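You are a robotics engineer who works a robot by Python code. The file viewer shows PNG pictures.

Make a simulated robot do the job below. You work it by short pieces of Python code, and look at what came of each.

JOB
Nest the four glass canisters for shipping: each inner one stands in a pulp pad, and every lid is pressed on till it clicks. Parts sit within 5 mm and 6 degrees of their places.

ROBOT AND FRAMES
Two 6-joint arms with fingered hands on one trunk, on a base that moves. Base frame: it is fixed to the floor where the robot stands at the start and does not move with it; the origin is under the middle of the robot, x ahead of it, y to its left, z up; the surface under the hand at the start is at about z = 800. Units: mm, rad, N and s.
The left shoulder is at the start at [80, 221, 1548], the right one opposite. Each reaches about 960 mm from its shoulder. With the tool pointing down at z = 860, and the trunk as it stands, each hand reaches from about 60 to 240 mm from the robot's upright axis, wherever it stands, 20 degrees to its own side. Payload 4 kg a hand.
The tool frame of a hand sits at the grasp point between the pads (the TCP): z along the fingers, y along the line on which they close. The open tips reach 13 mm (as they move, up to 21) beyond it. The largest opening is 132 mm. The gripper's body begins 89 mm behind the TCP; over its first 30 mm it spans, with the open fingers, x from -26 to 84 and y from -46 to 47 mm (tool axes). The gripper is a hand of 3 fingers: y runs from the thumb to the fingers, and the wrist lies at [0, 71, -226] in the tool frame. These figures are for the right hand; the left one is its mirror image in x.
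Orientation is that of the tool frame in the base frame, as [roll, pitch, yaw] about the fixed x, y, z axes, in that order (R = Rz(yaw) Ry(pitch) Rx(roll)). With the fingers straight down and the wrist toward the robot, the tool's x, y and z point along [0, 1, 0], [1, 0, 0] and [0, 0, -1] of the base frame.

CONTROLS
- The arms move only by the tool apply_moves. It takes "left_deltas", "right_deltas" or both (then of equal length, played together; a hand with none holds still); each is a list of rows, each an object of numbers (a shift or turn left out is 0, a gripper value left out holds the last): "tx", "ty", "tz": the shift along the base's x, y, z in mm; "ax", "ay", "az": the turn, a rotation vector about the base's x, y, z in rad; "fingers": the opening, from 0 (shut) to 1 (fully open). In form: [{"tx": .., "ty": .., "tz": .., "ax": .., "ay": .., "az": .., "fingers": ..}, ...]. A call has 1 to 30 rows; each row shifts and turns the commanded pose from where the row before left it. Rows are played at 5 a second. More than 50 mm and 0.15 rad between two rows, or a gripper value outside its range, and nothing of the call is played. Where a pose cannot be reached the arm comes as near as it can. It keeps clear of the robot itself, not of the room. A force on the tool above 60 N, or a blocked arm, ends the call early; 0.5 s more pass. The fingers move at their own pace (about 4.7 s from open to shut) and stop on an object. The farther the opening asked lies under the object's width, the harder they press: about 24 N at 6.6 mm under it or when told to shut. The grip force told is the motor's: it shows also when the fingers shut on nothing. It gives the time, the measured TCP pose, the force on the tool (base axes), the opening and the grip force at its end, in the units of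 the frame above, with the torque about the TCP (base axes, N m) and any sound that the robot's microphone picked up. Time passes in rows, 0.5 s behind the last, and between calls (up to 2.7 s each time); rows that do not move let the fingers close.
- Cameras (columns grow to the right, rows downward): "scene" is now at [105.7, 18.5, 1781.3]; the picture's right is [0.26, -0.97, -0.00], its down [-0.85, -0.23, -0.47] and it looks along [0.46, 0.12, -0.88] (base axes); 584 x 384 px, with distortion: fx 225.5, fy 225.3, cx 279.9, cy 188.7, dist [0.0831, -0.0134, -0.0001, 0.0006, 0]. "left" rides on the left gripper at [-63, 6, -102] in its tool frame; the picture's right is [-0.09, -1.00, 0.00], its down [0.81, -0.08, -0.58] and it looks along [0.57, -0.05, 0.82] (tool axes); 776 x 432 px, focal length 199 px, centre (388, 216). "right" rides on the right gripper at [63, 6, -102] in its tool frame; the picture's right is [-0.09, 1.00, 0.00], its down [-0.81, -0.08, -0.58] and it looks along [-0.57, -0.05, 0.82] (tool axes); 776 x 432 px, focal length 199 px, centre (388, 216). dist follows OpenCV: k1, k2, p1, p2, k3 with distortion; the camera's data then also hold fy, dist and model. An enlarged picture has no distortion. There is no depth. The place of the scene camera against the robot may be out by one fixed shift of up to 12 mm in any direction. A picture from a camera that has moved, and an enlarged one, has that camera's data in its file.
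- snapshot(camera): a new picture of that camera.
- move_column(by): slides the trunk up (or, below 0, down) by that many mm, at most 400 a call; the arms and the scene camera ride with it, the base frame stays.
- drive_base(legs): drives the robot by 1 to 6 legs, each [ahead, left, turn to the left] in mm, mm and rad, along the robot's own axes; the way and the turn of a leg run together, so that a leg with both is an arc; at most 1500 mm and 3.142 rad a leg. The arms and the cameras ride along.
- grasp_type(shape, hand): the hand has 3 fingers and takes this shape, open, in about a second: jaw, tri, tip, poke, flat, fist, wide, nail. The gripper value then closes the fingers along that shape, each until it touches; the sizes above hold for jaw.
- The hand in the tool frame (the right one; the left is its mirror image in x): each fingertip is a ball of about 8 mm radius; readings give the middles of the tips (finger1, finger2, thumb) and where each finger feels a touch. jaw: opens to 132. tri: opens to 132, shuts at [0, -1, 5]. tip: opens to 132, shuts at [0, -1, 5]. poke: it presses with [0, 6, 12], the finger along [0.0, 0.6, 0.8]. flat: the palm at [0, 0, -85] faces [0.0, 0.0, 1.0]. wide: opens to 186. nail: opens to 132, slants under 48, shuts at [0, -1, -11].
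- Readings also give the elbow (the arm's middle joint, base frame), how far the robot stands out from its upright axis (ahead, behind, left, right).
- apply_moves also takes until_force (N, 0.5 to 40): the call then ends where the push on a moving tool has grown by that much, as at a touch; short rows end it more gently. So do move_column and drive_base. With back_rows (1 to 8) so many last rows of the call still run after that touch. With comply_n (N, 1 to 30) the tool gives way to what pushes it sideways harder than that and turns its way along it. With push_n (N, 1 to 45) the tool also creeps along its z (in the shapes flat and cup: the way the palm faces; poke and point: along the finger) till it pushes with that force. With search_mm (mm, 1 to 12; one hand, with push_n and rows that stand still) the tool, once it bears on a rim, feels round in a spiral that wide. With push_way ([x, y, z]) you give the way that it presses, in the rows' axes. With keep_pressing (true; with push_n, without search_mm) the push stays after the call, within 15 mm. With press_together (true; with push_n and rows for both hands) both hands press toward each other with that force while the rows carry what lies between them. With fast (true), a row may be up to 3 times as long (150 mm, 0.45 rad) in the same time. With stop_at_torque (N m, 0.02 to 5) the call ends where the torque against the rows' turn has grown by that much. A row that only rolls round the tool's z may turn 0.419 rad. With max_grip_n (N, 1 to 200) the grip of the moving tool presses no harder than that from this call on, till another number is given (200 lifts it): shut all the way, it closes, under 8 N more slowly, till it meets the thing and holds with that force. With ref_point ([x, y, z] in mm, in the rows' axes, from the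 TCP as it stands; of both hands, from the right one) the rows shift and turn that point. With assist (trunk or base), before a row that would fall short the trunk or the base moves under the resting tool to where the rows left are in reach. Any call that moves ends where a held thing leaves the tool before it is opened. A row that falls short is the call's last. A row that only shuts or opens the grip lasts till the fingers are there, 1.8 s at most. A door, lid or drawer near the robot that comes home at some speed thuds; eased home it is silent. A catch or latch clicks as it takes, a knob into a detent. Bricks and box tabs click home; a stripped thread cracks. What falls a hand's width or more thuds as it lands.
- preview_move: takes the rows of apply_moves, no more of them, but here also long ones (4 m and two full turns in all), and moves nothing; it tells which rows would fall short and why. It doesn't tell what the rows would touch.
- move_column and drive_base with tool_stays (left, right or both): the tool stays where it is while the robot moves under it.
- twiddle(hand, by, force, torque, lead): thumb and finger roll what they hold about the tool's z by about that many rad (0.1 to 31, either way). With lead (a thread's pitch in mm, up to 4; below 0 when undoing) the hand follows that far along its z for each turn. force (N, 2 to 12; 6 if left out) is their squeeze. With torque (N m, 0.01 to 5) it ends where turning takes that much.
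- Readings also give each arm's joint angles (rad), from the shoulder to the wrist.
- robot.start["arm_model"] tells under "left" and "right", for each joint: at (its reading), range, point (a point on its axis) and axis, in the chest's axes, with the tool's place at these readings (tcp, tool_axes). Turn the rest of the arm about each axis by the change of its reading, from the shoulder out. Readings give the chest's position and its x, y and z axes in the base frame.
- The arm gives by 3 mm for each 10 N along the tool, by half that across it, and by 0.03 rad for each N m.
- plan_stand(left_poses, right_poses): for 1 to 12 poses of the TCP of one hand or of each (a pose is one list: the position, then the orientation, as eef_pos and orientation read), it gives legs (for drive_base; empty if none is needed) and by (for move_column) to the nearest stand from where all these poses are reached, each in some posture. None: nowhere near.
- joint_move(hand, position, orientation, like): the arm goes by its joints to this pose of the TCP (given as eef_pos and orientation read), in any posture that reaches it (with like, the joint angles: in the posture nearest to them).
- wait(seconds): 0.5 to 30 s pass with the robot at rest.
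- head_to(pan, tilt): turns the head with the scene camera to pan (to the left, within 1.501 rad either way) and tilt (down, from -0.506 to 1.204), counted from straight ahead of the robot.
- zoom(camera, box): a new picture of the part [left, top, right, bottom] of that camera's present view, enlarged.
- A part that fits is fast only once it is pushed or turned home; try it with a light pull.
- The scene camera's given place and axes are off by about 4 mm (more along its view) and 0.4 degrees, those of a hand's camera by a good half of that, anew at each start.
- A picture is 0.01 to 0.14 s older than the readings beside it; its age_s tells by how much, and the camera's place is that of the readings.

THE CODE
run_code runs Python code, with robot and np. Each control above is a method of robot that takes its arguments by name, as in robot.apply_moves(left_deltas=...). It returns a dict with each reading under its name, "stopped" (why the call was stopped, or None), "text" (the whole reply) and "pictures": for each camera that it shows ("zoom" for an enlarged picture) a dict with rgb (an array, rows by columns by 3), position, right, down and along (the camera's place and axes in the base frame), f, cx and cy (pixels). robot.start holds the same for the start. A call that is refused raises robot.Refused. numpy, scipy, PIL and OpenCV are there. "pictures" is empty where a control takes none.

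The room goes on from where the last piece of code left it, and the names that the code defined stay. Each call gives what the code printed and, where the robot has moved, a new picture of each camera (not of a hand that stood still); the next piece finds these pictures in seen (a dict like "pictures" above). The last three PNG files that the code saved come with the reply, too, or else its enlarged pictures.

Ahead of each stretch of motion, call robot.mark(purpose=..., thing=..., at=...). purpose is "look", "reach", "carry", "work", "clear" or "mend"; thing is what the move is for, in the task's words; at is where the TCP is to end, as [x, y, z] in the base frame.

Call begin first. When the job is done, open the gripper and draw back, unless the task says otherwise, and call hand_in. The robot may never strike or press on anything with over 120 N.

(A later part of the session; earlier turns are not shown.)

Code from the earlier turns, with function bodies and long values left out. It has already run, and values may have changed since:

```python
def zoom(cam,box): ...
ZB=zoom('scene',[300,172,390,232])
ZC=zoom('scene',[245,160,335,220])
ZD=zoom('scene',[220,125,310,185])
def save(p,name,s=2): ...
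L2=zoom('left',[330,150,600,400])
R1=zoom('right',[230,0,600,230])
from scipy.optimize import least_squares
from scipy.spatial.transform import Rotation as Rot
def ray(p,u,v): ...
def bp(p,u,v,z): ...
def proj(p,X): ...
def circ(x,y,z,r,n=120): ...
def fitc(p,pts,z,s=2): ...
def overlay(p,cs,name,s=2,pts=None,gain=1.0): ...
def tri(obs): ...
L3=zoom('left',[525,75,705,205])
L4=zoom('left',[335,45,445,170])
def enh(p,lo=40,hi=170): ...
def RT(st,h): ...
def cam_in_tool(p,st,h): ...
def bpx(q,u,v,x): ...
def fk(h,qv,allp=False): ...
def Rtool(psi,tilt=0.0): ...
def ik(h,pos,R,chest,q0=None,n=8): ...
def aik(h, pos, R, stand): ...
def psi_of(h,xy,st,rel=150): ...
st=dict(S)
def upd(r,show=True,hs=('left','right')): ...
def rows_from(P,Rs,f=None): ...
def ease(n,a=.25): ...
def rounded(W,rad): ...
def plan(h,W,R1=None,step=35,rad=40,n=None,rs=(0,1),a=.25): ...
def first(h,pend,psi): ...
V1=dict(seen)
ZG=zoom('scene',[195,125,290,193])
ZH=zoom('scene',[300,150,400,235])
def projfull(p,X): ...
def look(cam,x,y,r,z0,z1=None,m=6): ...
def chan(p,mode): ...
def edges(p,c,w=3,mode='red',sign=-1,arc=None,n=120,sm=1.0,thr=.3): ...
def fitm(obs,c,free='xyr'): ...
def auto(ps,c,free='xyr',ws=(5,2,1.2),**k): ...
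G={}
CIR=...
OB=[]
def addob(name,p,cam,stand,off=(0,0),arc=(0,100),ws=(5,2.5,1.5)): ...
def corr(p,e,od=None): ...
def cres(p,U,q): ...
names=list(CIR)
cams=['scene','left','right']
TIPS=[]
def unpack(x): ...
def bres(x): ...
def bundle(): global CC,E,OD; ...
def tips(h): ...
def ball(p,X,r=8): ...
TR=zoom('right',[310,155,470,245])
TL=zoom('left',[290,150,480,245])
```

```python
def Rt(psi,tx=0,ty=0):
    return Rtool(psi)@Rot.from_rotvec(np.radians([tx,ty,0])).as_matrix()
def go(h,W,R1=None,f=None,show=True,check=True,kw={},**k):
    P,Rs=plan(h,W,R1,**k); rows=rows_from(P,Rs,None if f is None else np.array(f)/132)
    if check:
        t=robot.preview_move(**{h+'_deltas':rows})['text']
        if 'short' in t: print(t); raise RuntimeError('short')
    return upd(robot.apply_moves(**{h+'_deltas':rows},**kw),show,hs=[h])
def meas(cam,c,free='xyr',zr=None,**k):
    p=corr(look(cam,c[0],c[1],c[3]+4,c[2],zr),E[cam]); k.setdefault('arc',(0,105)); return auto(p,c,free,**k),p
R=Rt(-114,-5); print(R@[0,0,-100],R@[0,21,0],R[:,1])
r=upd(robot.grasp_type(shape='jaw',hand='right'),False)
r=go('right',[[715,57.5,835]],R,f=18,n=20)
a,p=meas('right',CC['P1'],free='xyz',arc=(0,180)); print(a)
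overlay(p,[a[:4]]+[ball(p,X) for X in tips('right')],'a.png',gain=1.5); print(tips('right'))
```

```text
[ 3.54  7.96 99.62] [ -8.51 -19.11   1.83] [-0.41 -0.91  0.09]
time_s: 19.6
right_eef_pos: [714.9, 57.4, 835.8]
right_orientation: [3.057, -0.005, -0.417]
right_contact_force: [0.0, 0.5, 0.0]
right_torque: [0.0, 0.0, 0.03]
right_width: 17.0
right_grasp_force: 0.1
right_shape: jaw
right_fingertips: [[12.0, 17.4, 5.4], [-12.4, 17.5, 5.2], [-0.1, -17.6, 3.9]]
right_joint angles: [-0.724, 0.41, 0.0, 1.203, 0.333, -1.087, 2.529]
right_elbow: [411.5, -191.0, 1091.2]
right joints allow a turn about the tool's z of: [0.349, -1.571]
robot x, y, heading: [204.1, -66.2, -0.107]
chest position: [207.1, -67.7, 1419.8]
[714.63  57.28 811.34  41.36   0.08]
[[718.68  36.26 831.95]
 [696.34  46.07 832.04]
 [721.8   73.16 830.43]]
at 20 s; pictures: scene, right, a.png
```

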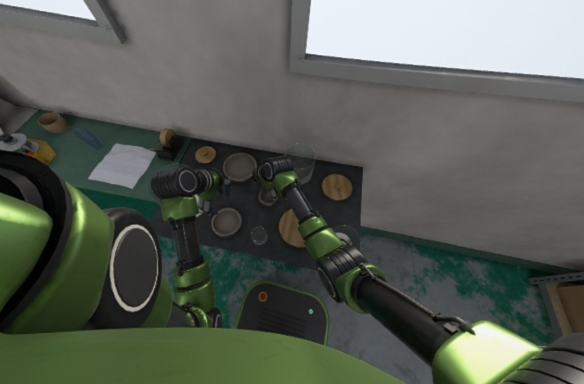

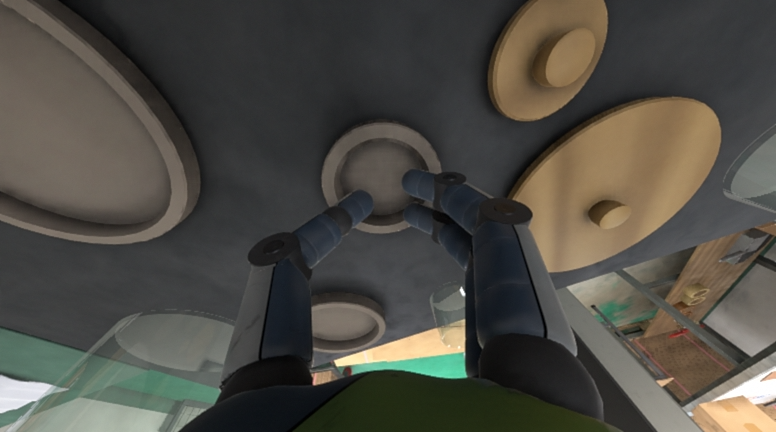

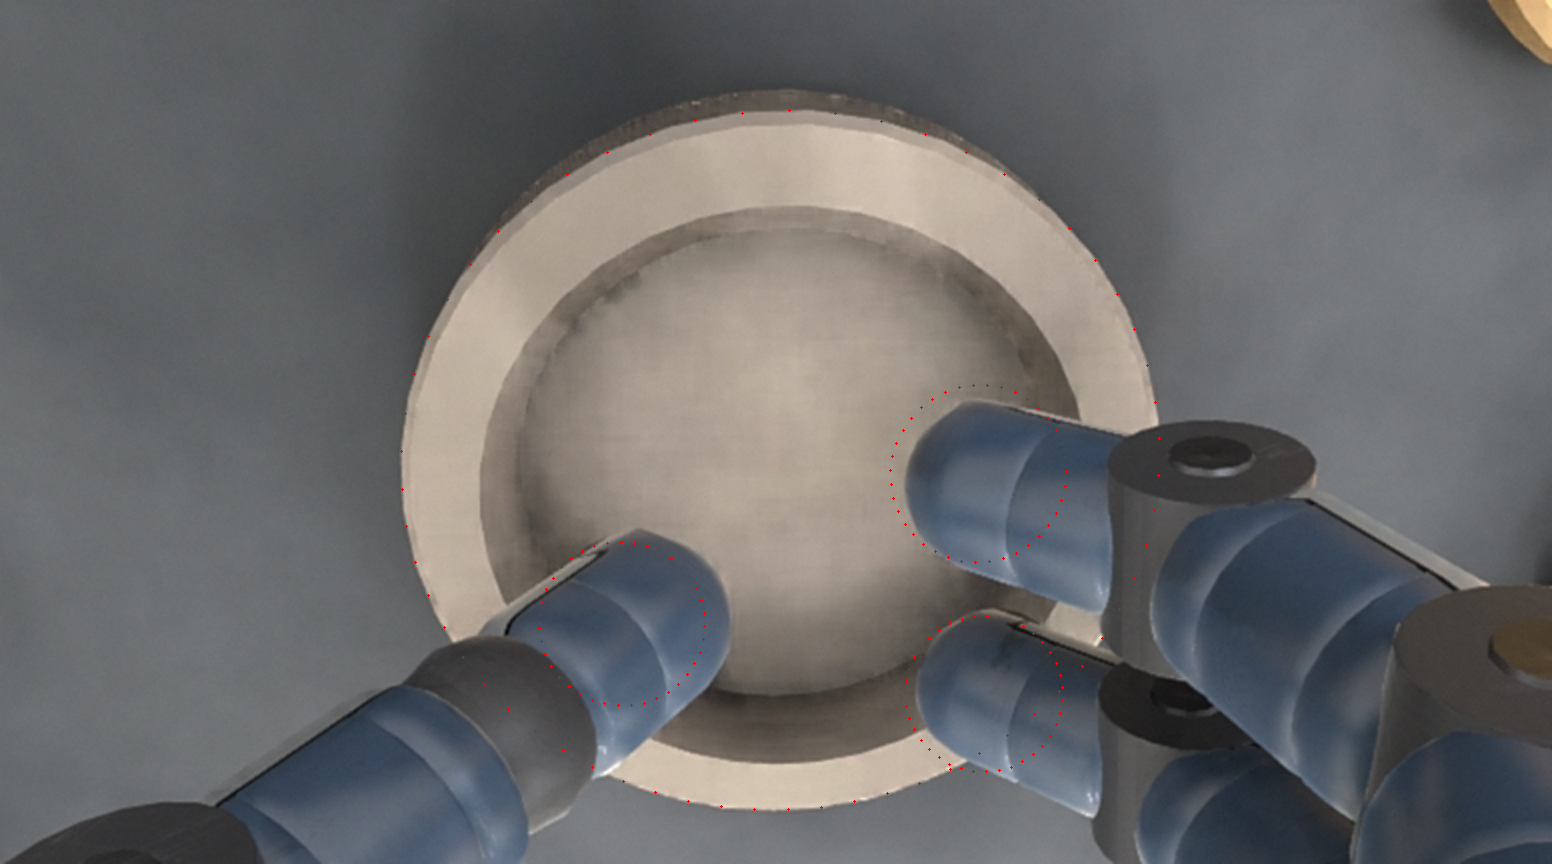

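```python
def mv(h,rows,show=True,**kw): return upd(robot.apply_moves(**{h+'_deltas':rows},**kw),show,hs=[h])
_u=upd
def upd(r,show=True,hs=('left','right')):
    for k,v in r.items():
        if k not in('pictures','text'): st[k]=v
    if show:
        for l in r['text'].split('\n'):
            if any(l.startswith(o) for o in('left','right') if o not in hs): continue
            if l.startswith(('chest','head pan','stands out','trunk travel','robot x')) or 'elbow' in l or 'joints allow' in l or '_shape' in l: continue
            print(l)
        print('--')
    return r
r=mv('right',[dict(tx=.7,ty=2.0,tz=-5)]+[dict(tz=-5)]*2+[dict(tz=-2)]*5,until_force=2.5)
r=mv('right',[dict(fingers=28/132),{},{}])
a,p=meas('right',a[:4],free='xyz',arc=(0,180)); print(a)
overlay(p,[a[:4]],'a.png',gain=1.5); print(tips('right'))
save(enh(look('left',715,57,50,800,850),0,170),'b.png')
```

```text
time_s: 21.2
right_eef_pos: [715.0, 59.0, 818.7]
right_orientation: [3.058, -0.004, -0.419]
right_contact_force: [-0.1, 0.2, 0.5]
right_torque: [-0.02, 0.03, 0.03]
right_width: 18.5
right_grasp_force: 0.1
right_fingertips: [[12.0, 17.4, 5.4], [-12.4, 17.5, 5.2], [-0.1, -17.6, 3.9]]
right_touch: [-, -, [-3.0, -19.4, 13.9]]
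right_joint angles: [-0.726, 0.422, 0.0, 1.138, 0.342, -1.037, 2.512]
stopped in row 6 (right hand): the force on the tool changed by as much as was asked; the commanded pose now lies on the row's line, as far along as the tool got
--
time_s: 22.7
right_eef_pos: [718.4, 58.6, 820.7]
right_orientation: [3.057, -0.005, -0.419]
right_contact_force: [-0.1, 1.2, 3.2]
right_mean force: [-0.01, -0.22, 1.34]
right_torque: [0.01, 0.02, 0.05]
right_width: 26.8
right_grasp_force: 0.1
right_fingertips: [[11.7, 22.4, 5.2], [-11.7, 20.7, 5.0], [0.3, -23.4, 3.8]]
right_touch: [[16.2, 28.1, 9.3], [-16.7, 26.9, 9.8], [-4.5, -29.5, 8.4]]
right_joint angles: [-0.728, 0.424, 0.0, 1.138, 0.34, -1.038, 2.513]
--
[715.38  59.67 812.23  41.36   0.01]
[[719.84  33.04 817.47]
 [699.16  44.13 817.41]
 [728.06  79.47 814.94]]
at 23 s; pictures: scene, right, a.png, b.png
```

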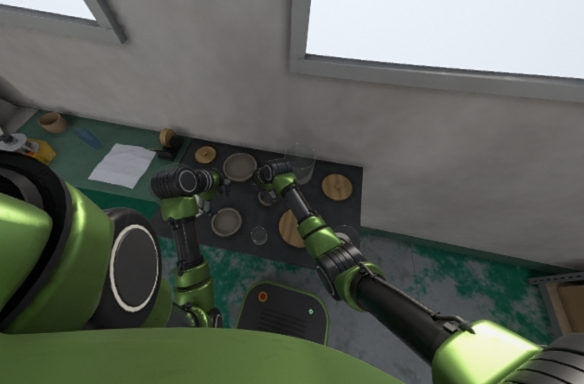

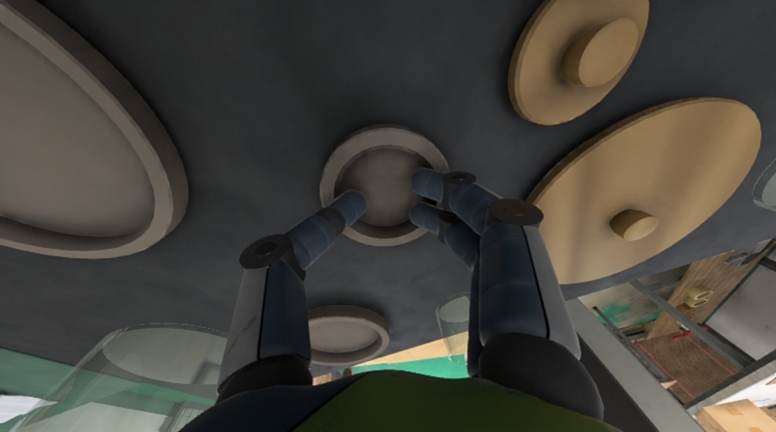

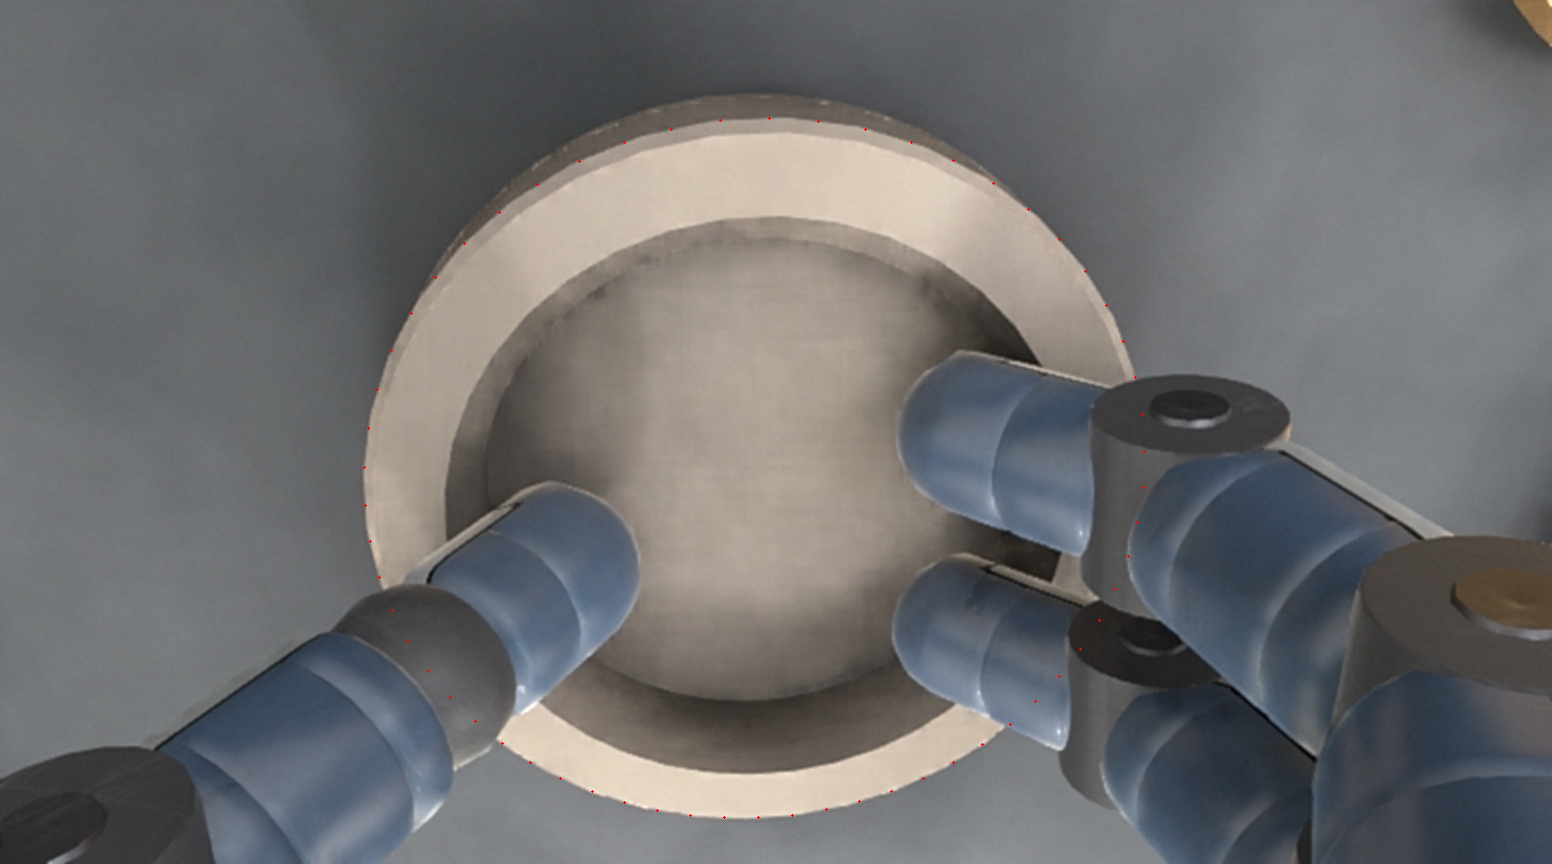

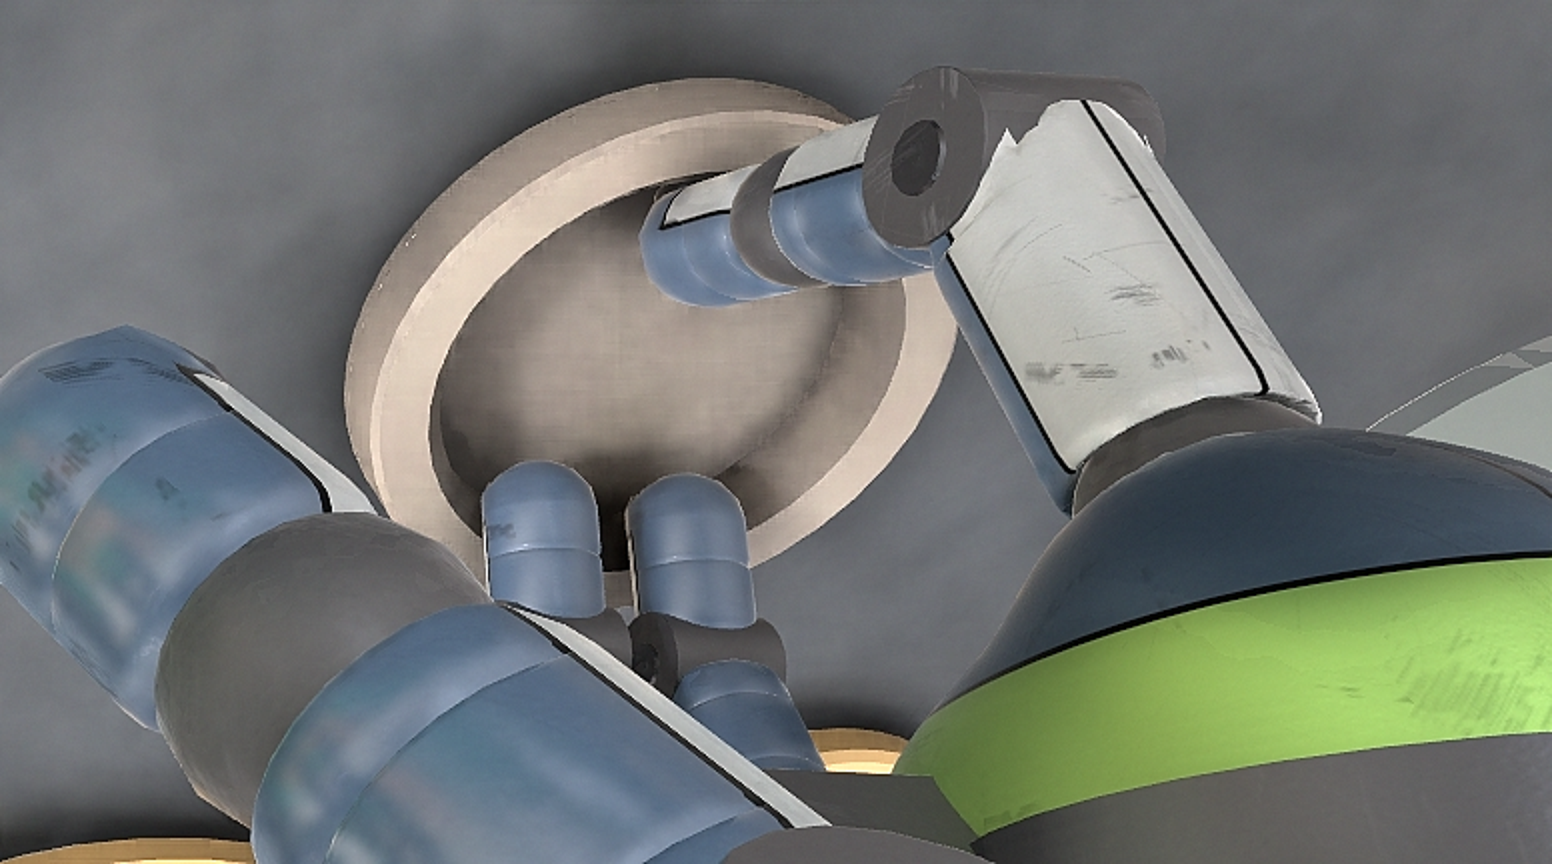

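```python
print(st['chest position'],st['chest axes'])
r=mv('right',[dict(tx=-1.5,ty=.5,tz=-.5),dict(tx=-1.3,ty=.5,tz=-.5),dict(fingers=31.2/132),{},{}])
print(st['chest position'],st['chest axes'])
robot.mark(purpose='carry',thing='small pulp pad',at=[563,-245,875])
r=mv('right',[dict(tz=3),dict(tz=5),dict(tz=4)])
a,p=meas('right',a[:4]+[0,0,8,0],free='xyz',arc=(0,180),ws=(7,4,2,1.2)); print(a)
overlay(p,[a[:4]],'a.png',gain=1.5); print(tips('right'))
save(enh(look('left',715,57,50,800,850),0,170),'b.png')
```

```text
[206.9, -67.7, 1419.8] [[0.9945, -0.105, -0.0014], [0.105, 0.9945, -0.001], [0.0015, 0.0009, 1.0]]
time_s: 24.5
right_eef_pos: [714.2, 59.1, 821.6]
right_orientation: [3.055, -0.005, -0.417]
right_contact_force: [1.9, -0.9, 3.5]
right_mean force: [1.25, -0.22, 3.53]
right_torque: [-0.14, 0.02, 0.01]
right_width: 31.2
right_grasp_force: 0.0
right_fingertips: [[12.2, 23.3, 4.7], [-11.7, 20.7, 5.0], [-0.1, -23.2, 3.0]]
right_touch: [[16.0, 29.0, 9.3], [-15.8, 27.0, 9.1], [-4.6, -30.4, 8.2]]
right_joint angles: [-0.731, 0.419, 0.0, 1.145, 0.335, -1.042, 2.519]
--
[206.9, -68.0, 1419.8] [[0.9945, -0.105, -0.0015], [0.105, 0.9945, -0.0008], [0.0016, 0.0007, 1.0]]
time_s: 25.8
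right_eef_pos: [712.3, 59.8, 831.1]
right_orientation: [3.057, -0.005, -0.419]
right_contact_force: [0.2, 0.7, 0.4]
right_torque: [-0.01, 0.05, 0.0]
right_width: 33.1
right_grasp_force: 0.1
right_fingertips: [[12.2, 22.3, 5.2], [-11.7, 25.4, 5.4], [0.6, -24.4, 3.9]]
right_joint angles: [-0.733, 0.41, 0.0, 1.187, 0.332, -1.072, 2.532]
--
[714.59  65.78 812.69  41.36   0.01]
[[714.24  34.13 827.86]
 [691.14  41.02 827.81]
 [722.63  81.45 825.16]]
at 26 s; pictures: scene, right, a.png, b.png
```

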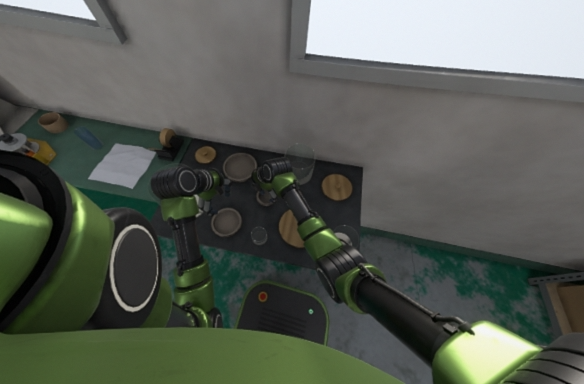

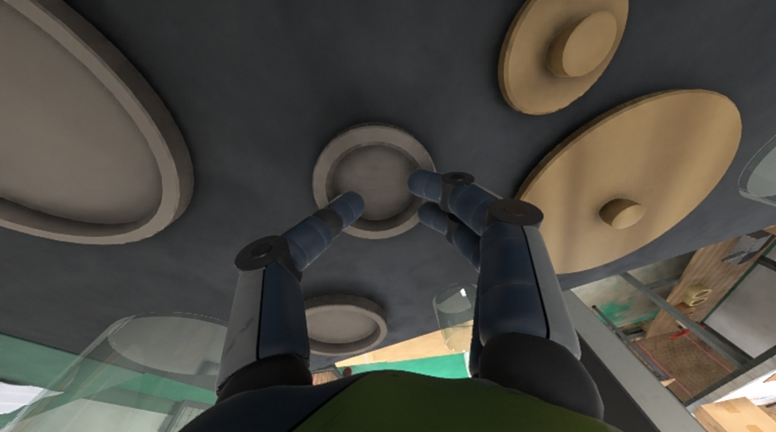

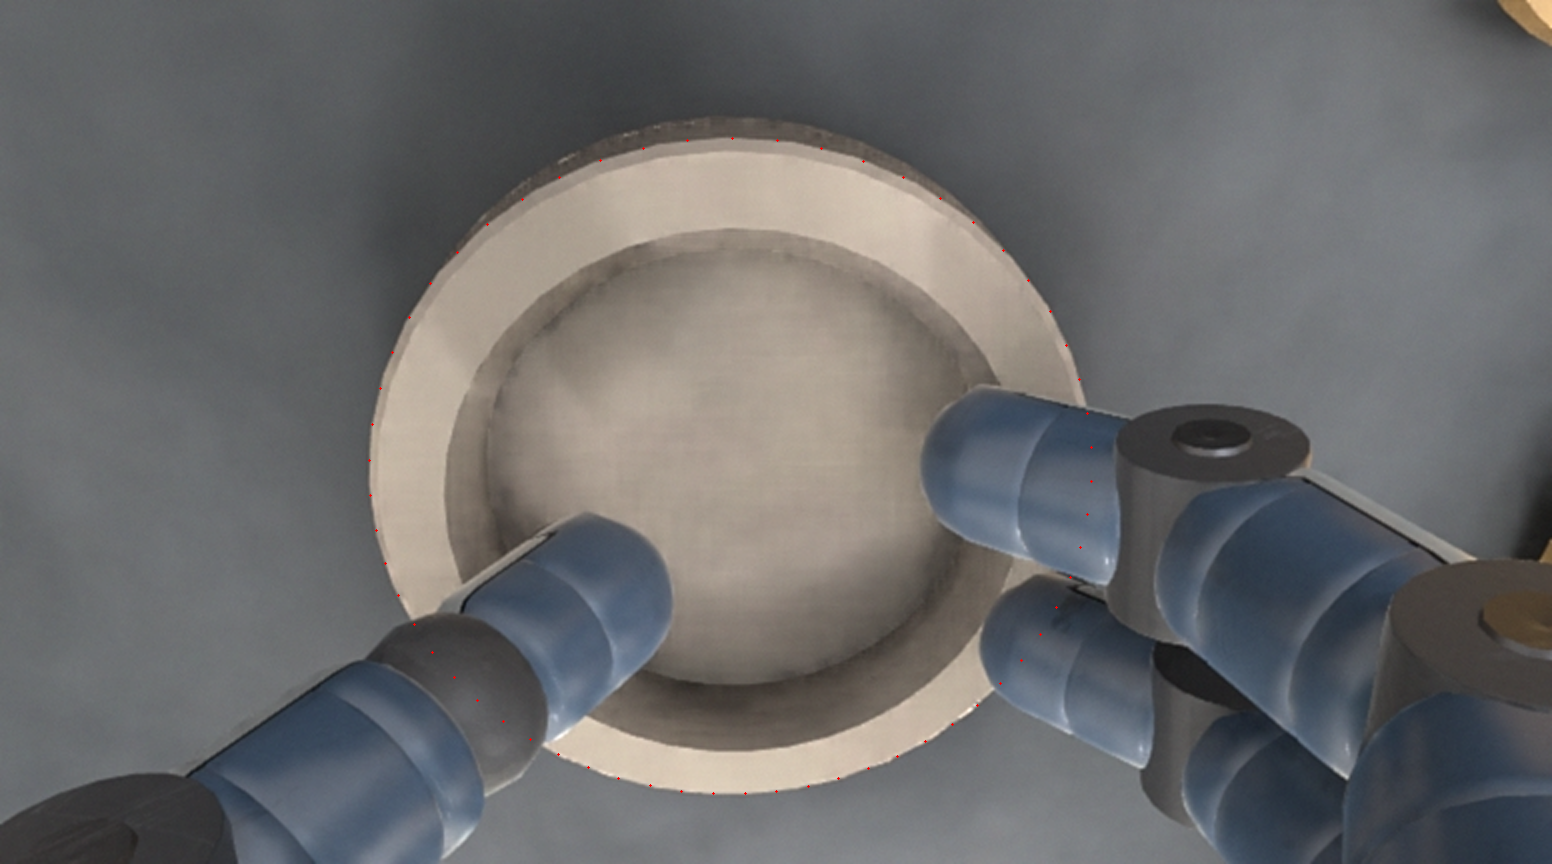

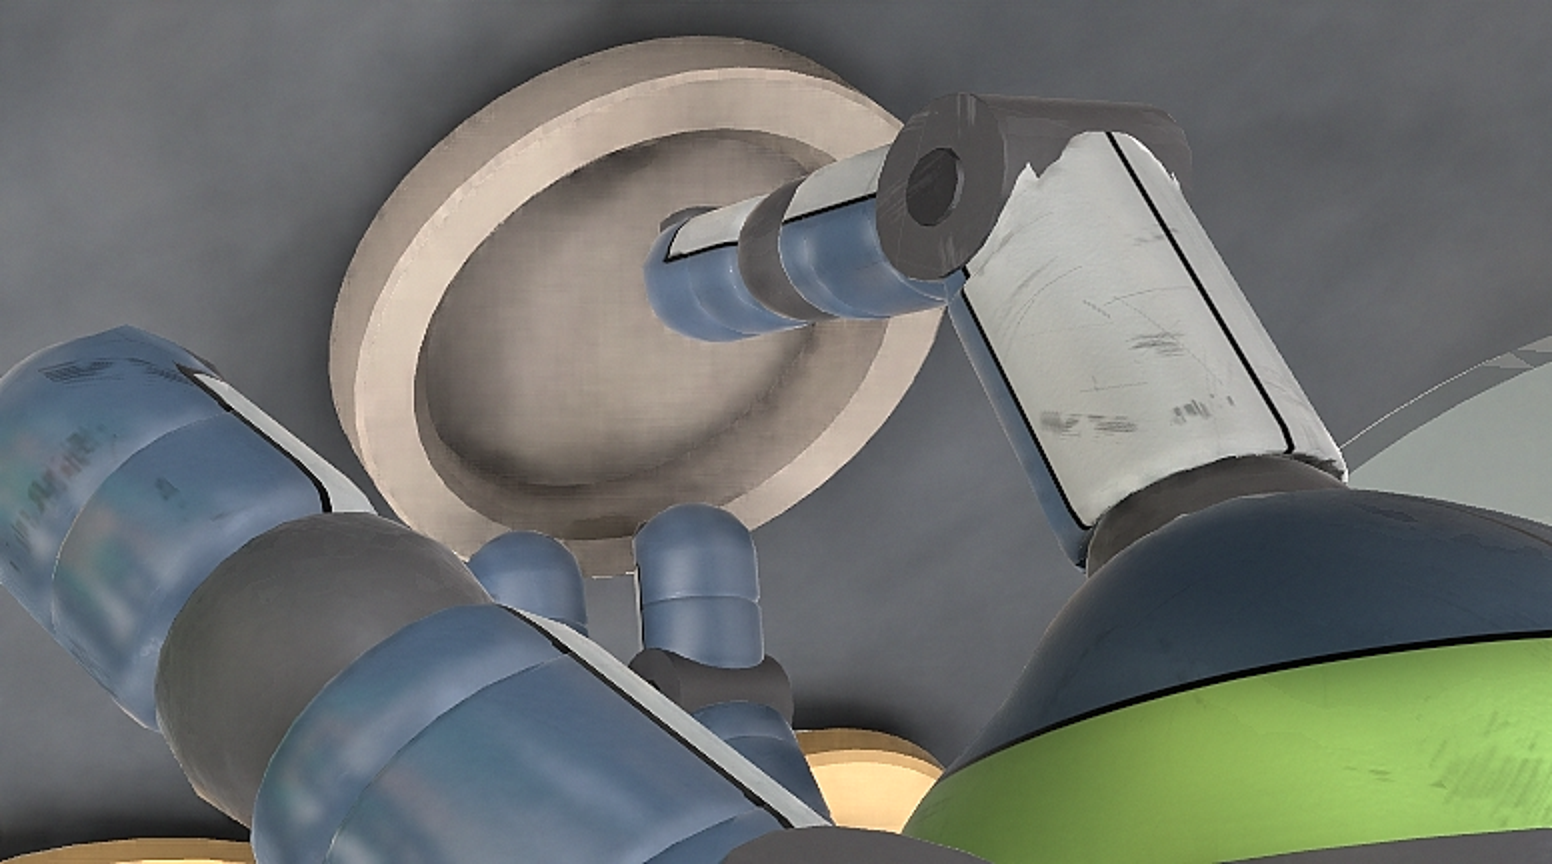

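```python
robot.mark(purpose='mend',thing='small pulp pad',at=[715,66.5,815])
b,_=meas('left',[714.6,65.8,812,41.36]); print(b)
b,_=meas('scene',[714.6,65.8,812,41.36],free='xy'); print(b)
P,Rs=plan('right',[[715.2,66.8,833]],Rt(-114),n=11)
rows=rows_from(P,Rs,95/132)+[dict(tz=-3),dict(tz=-5),dict(tz=-5),dict(tz=-3),dict(tz=-1.5)]
r=mv('right',rows)
a,p=meas('right',[714.6,65.8,812,41.36],free='xyz',arc=(0,180)); print(a)
overlay(p,[a[:4]],'a.png',gain=1.5); print(tips('right'))
```

```text
[713.83  66.27 812.    41.32   0.02]
[713.07  65.57 812.    41.36   0.14]
time_s: 29.7
right_eef_pos: [717.3, 69.6, 822.8]
right_orientation: [-3.115, -0.001, -0.418]
right_contact_force: [1.4, 3.7, 10.0]
right_torque: [0.63, -0.25, -0.01]
right_width: 96.2
right_grasp_force: 0.1
right_fingertips: [[11.6, 55.5, 5.1], [-12.1, 55.4, 4.4], [0.8, -61.1, 2.7]]
right_touch: [-, -, [-0.1, -62.4, 8.9]]
right_joint angles: [-0.714, 0.382, 0.0, 1.183, 0.433, -0.96, 2.459]
--
[714.11  64.64 809.97  41.36   0.54]
[[705.44  14.31 816.24]
 [683.81  24.   816.92]
 [742.86 125.16 821.73]]
at 30 s; pictures: scene, right, a.png
```

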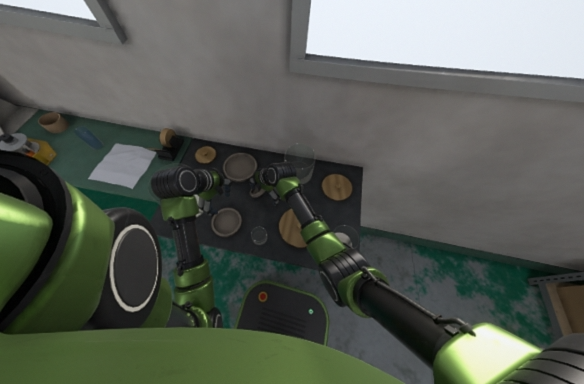

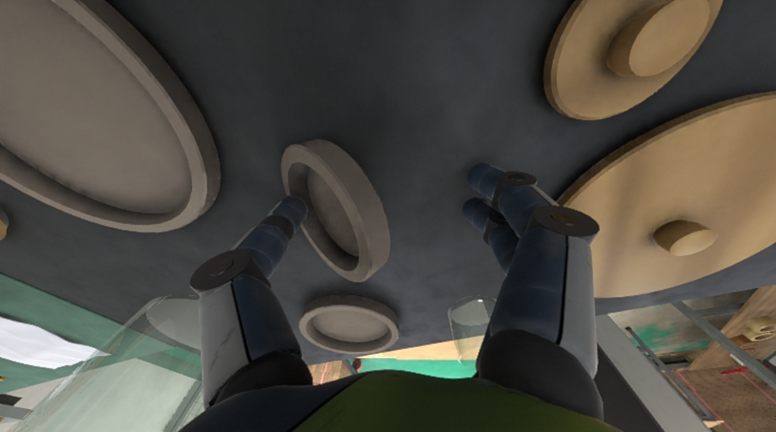

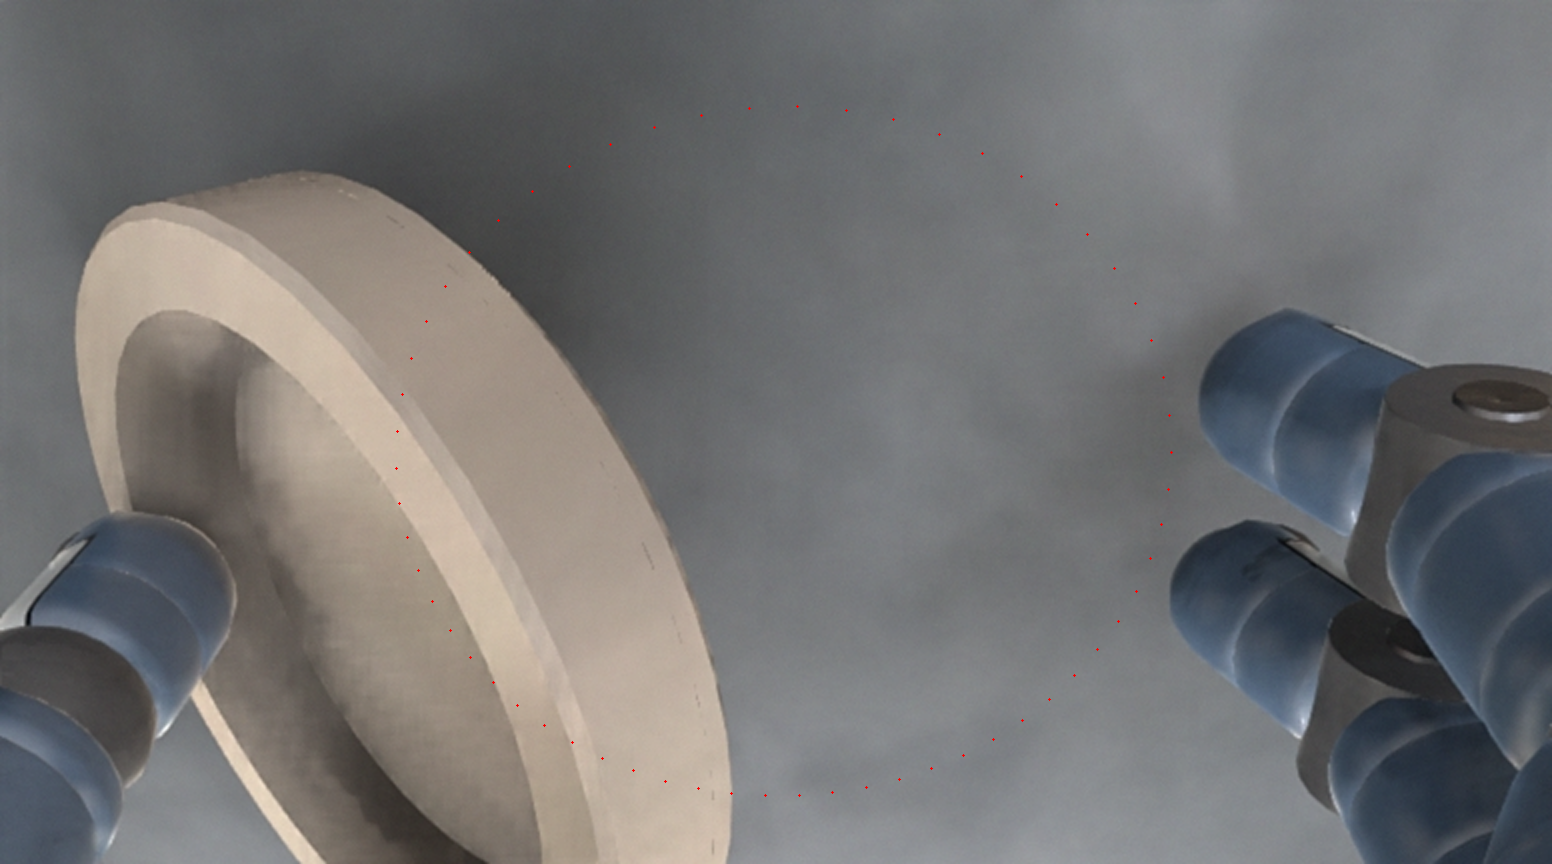

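```python
def circ3(c,nrm,r,n=90):
    nrm=nrm/np.linalg.norm(nrm); a=np.cross(nrm,[1,0.1,0]);a/=np.linalg.norm(a);b=np.cross(nrm,a);t=np.linspace(0,2*np.pi,n,endpoint=False)
    return c+r*(np.outer(np.cos(t),a)+np.outer(np.sin(t),b))
def fit3(obs,c0,n0):
    def nv(v): return Rot.from_rotvec([v[3],v[4],0]).apply(n0)
    def f(v):
        o=[];nn=nv(v)
        for p,U,r in obs:
            for u,w in U:
                d=ray(p,u,w); X=p['position']+d*((v[:3]-p['position'])@nn)/(d@nn); o.append(np.linalg.norm(X-v[:3])-r)
        return np.array(o)
    s=least_squares(f,[*c0,0,0],loss='soft_l1',f_scale=.3); return s.x[:3],nv(s.x),np.median(np.abs(s.fun))
U=np.array([(170,310),(260,345),(400,475),(500,660),(540,850),(116,400),(130,510),(215,680),(320,825)])/2
U2=np.array([(155,218),(76,330),(105,510),(300,300),(450,480),(590,820),(200,735),(290,860)])/2
c,nn,e=fit3([(p,U,33.2),(p,U2,40.4)],[728,100,840],np.array([.35,.8,.5])); print(c,nn/np.linalg.norm(nn),e,np.degrees(np.arccos(nn[2]/np.linalg.norm(nn))))
q=corr(look('left',728,100,60,800,880),E['left']); overlay(q,[circ3(c,nn,40.4)],'a.png',gain=1.5)
q=corr(look('scene',728,100,70,800,880),E['scene']); overlay(q,[circ3(c,nn,40.4)],'b.png',gain=1.5)
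```

```text
[732.93 106.2  832.41] [0.32 0.55 0.77] 0.5342090373821904 39.54741419744745
at 31 s; pictures: a.png, b.png
```

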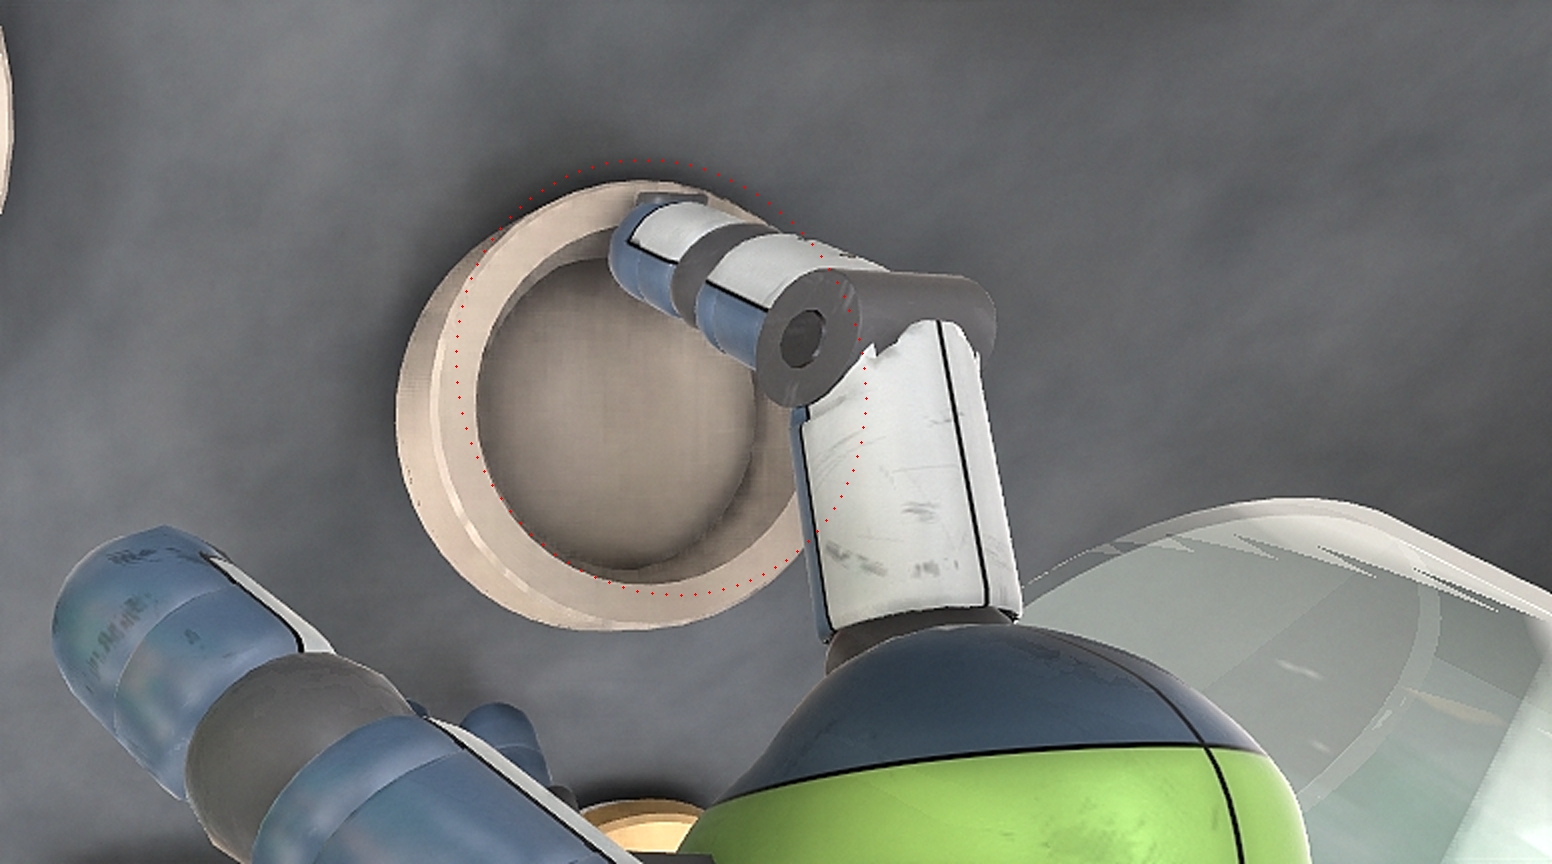

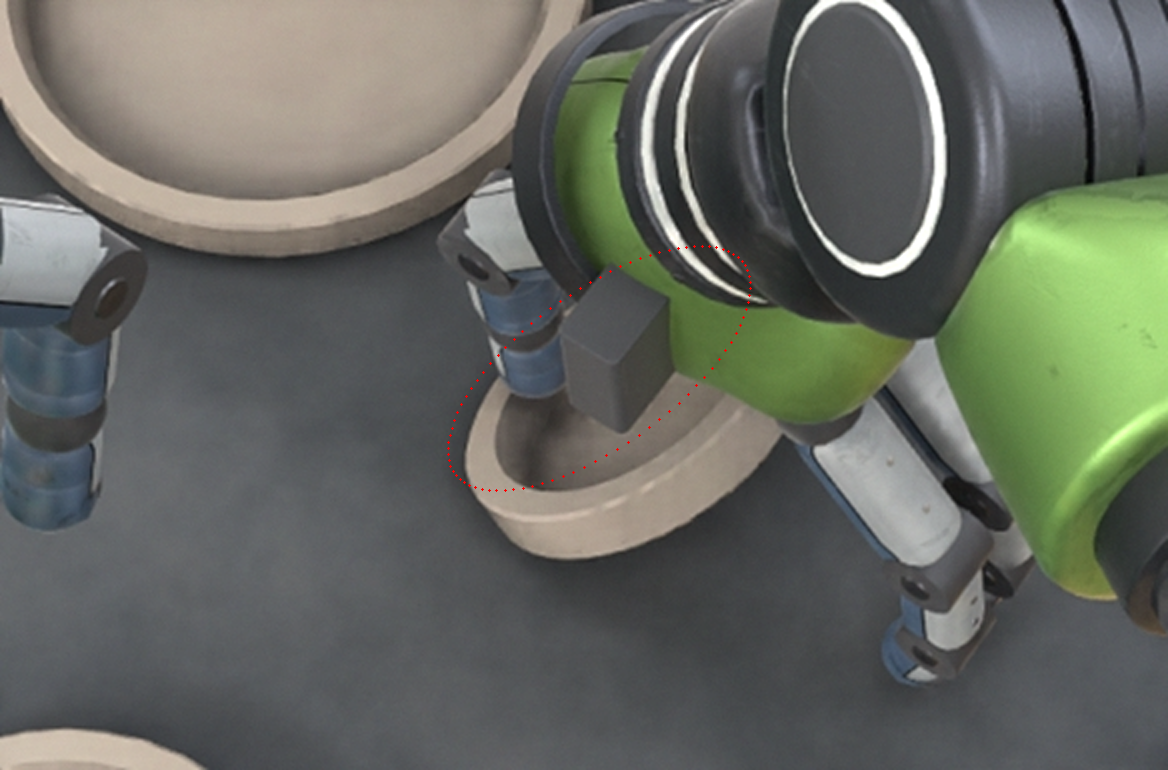

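```python
robot.mark(purpose='mend',thing='small pulp pad',at=[713,62,832])
r=mv('right',[dict(tx=-.6,ty=-1.3,tz=2.5)]*4+[dict(tz=2),dict(tz=3),dict(tz=2)])
for cam in('right','left'):
    p=corr(look(cam,720,80,65,800,815),E[cam]); overlay(p,[(720,80,812,41.36)],cam+'.png',gain=1.5)
    print(auto(p,[720,80,812.4,41.36],free='xy',ws=(9,5,2,1.2),arc=(0,120)))
```

```text
time_s: 32.4
right_eef_pos: [713.5, 61.5, 831.9]
right_orientation: [3.139, 0.003, -0.42]
right_contact_force: [0.3, -0.2, -0.5]
right_torque: [-0.03, 0.0, -0.03]
right_width: 95.1
right_grasp_force: 0.0
right_fingertips: [[11.6, 55.5, 5.1], [-12.1, 55.4, 4.4], [-0.1, -54.8, 5.0]]
right_joint angles: [-0.712, 0.37, 0.0, 1.236, 0.403, -1.023, 2.489]
--
[721.23  83.29 812.4   41.36   0.18]
[720.71  83.96 812.4   41.36   0.07]
at 32 s; pictures: scene, right, right.png, left.png
```

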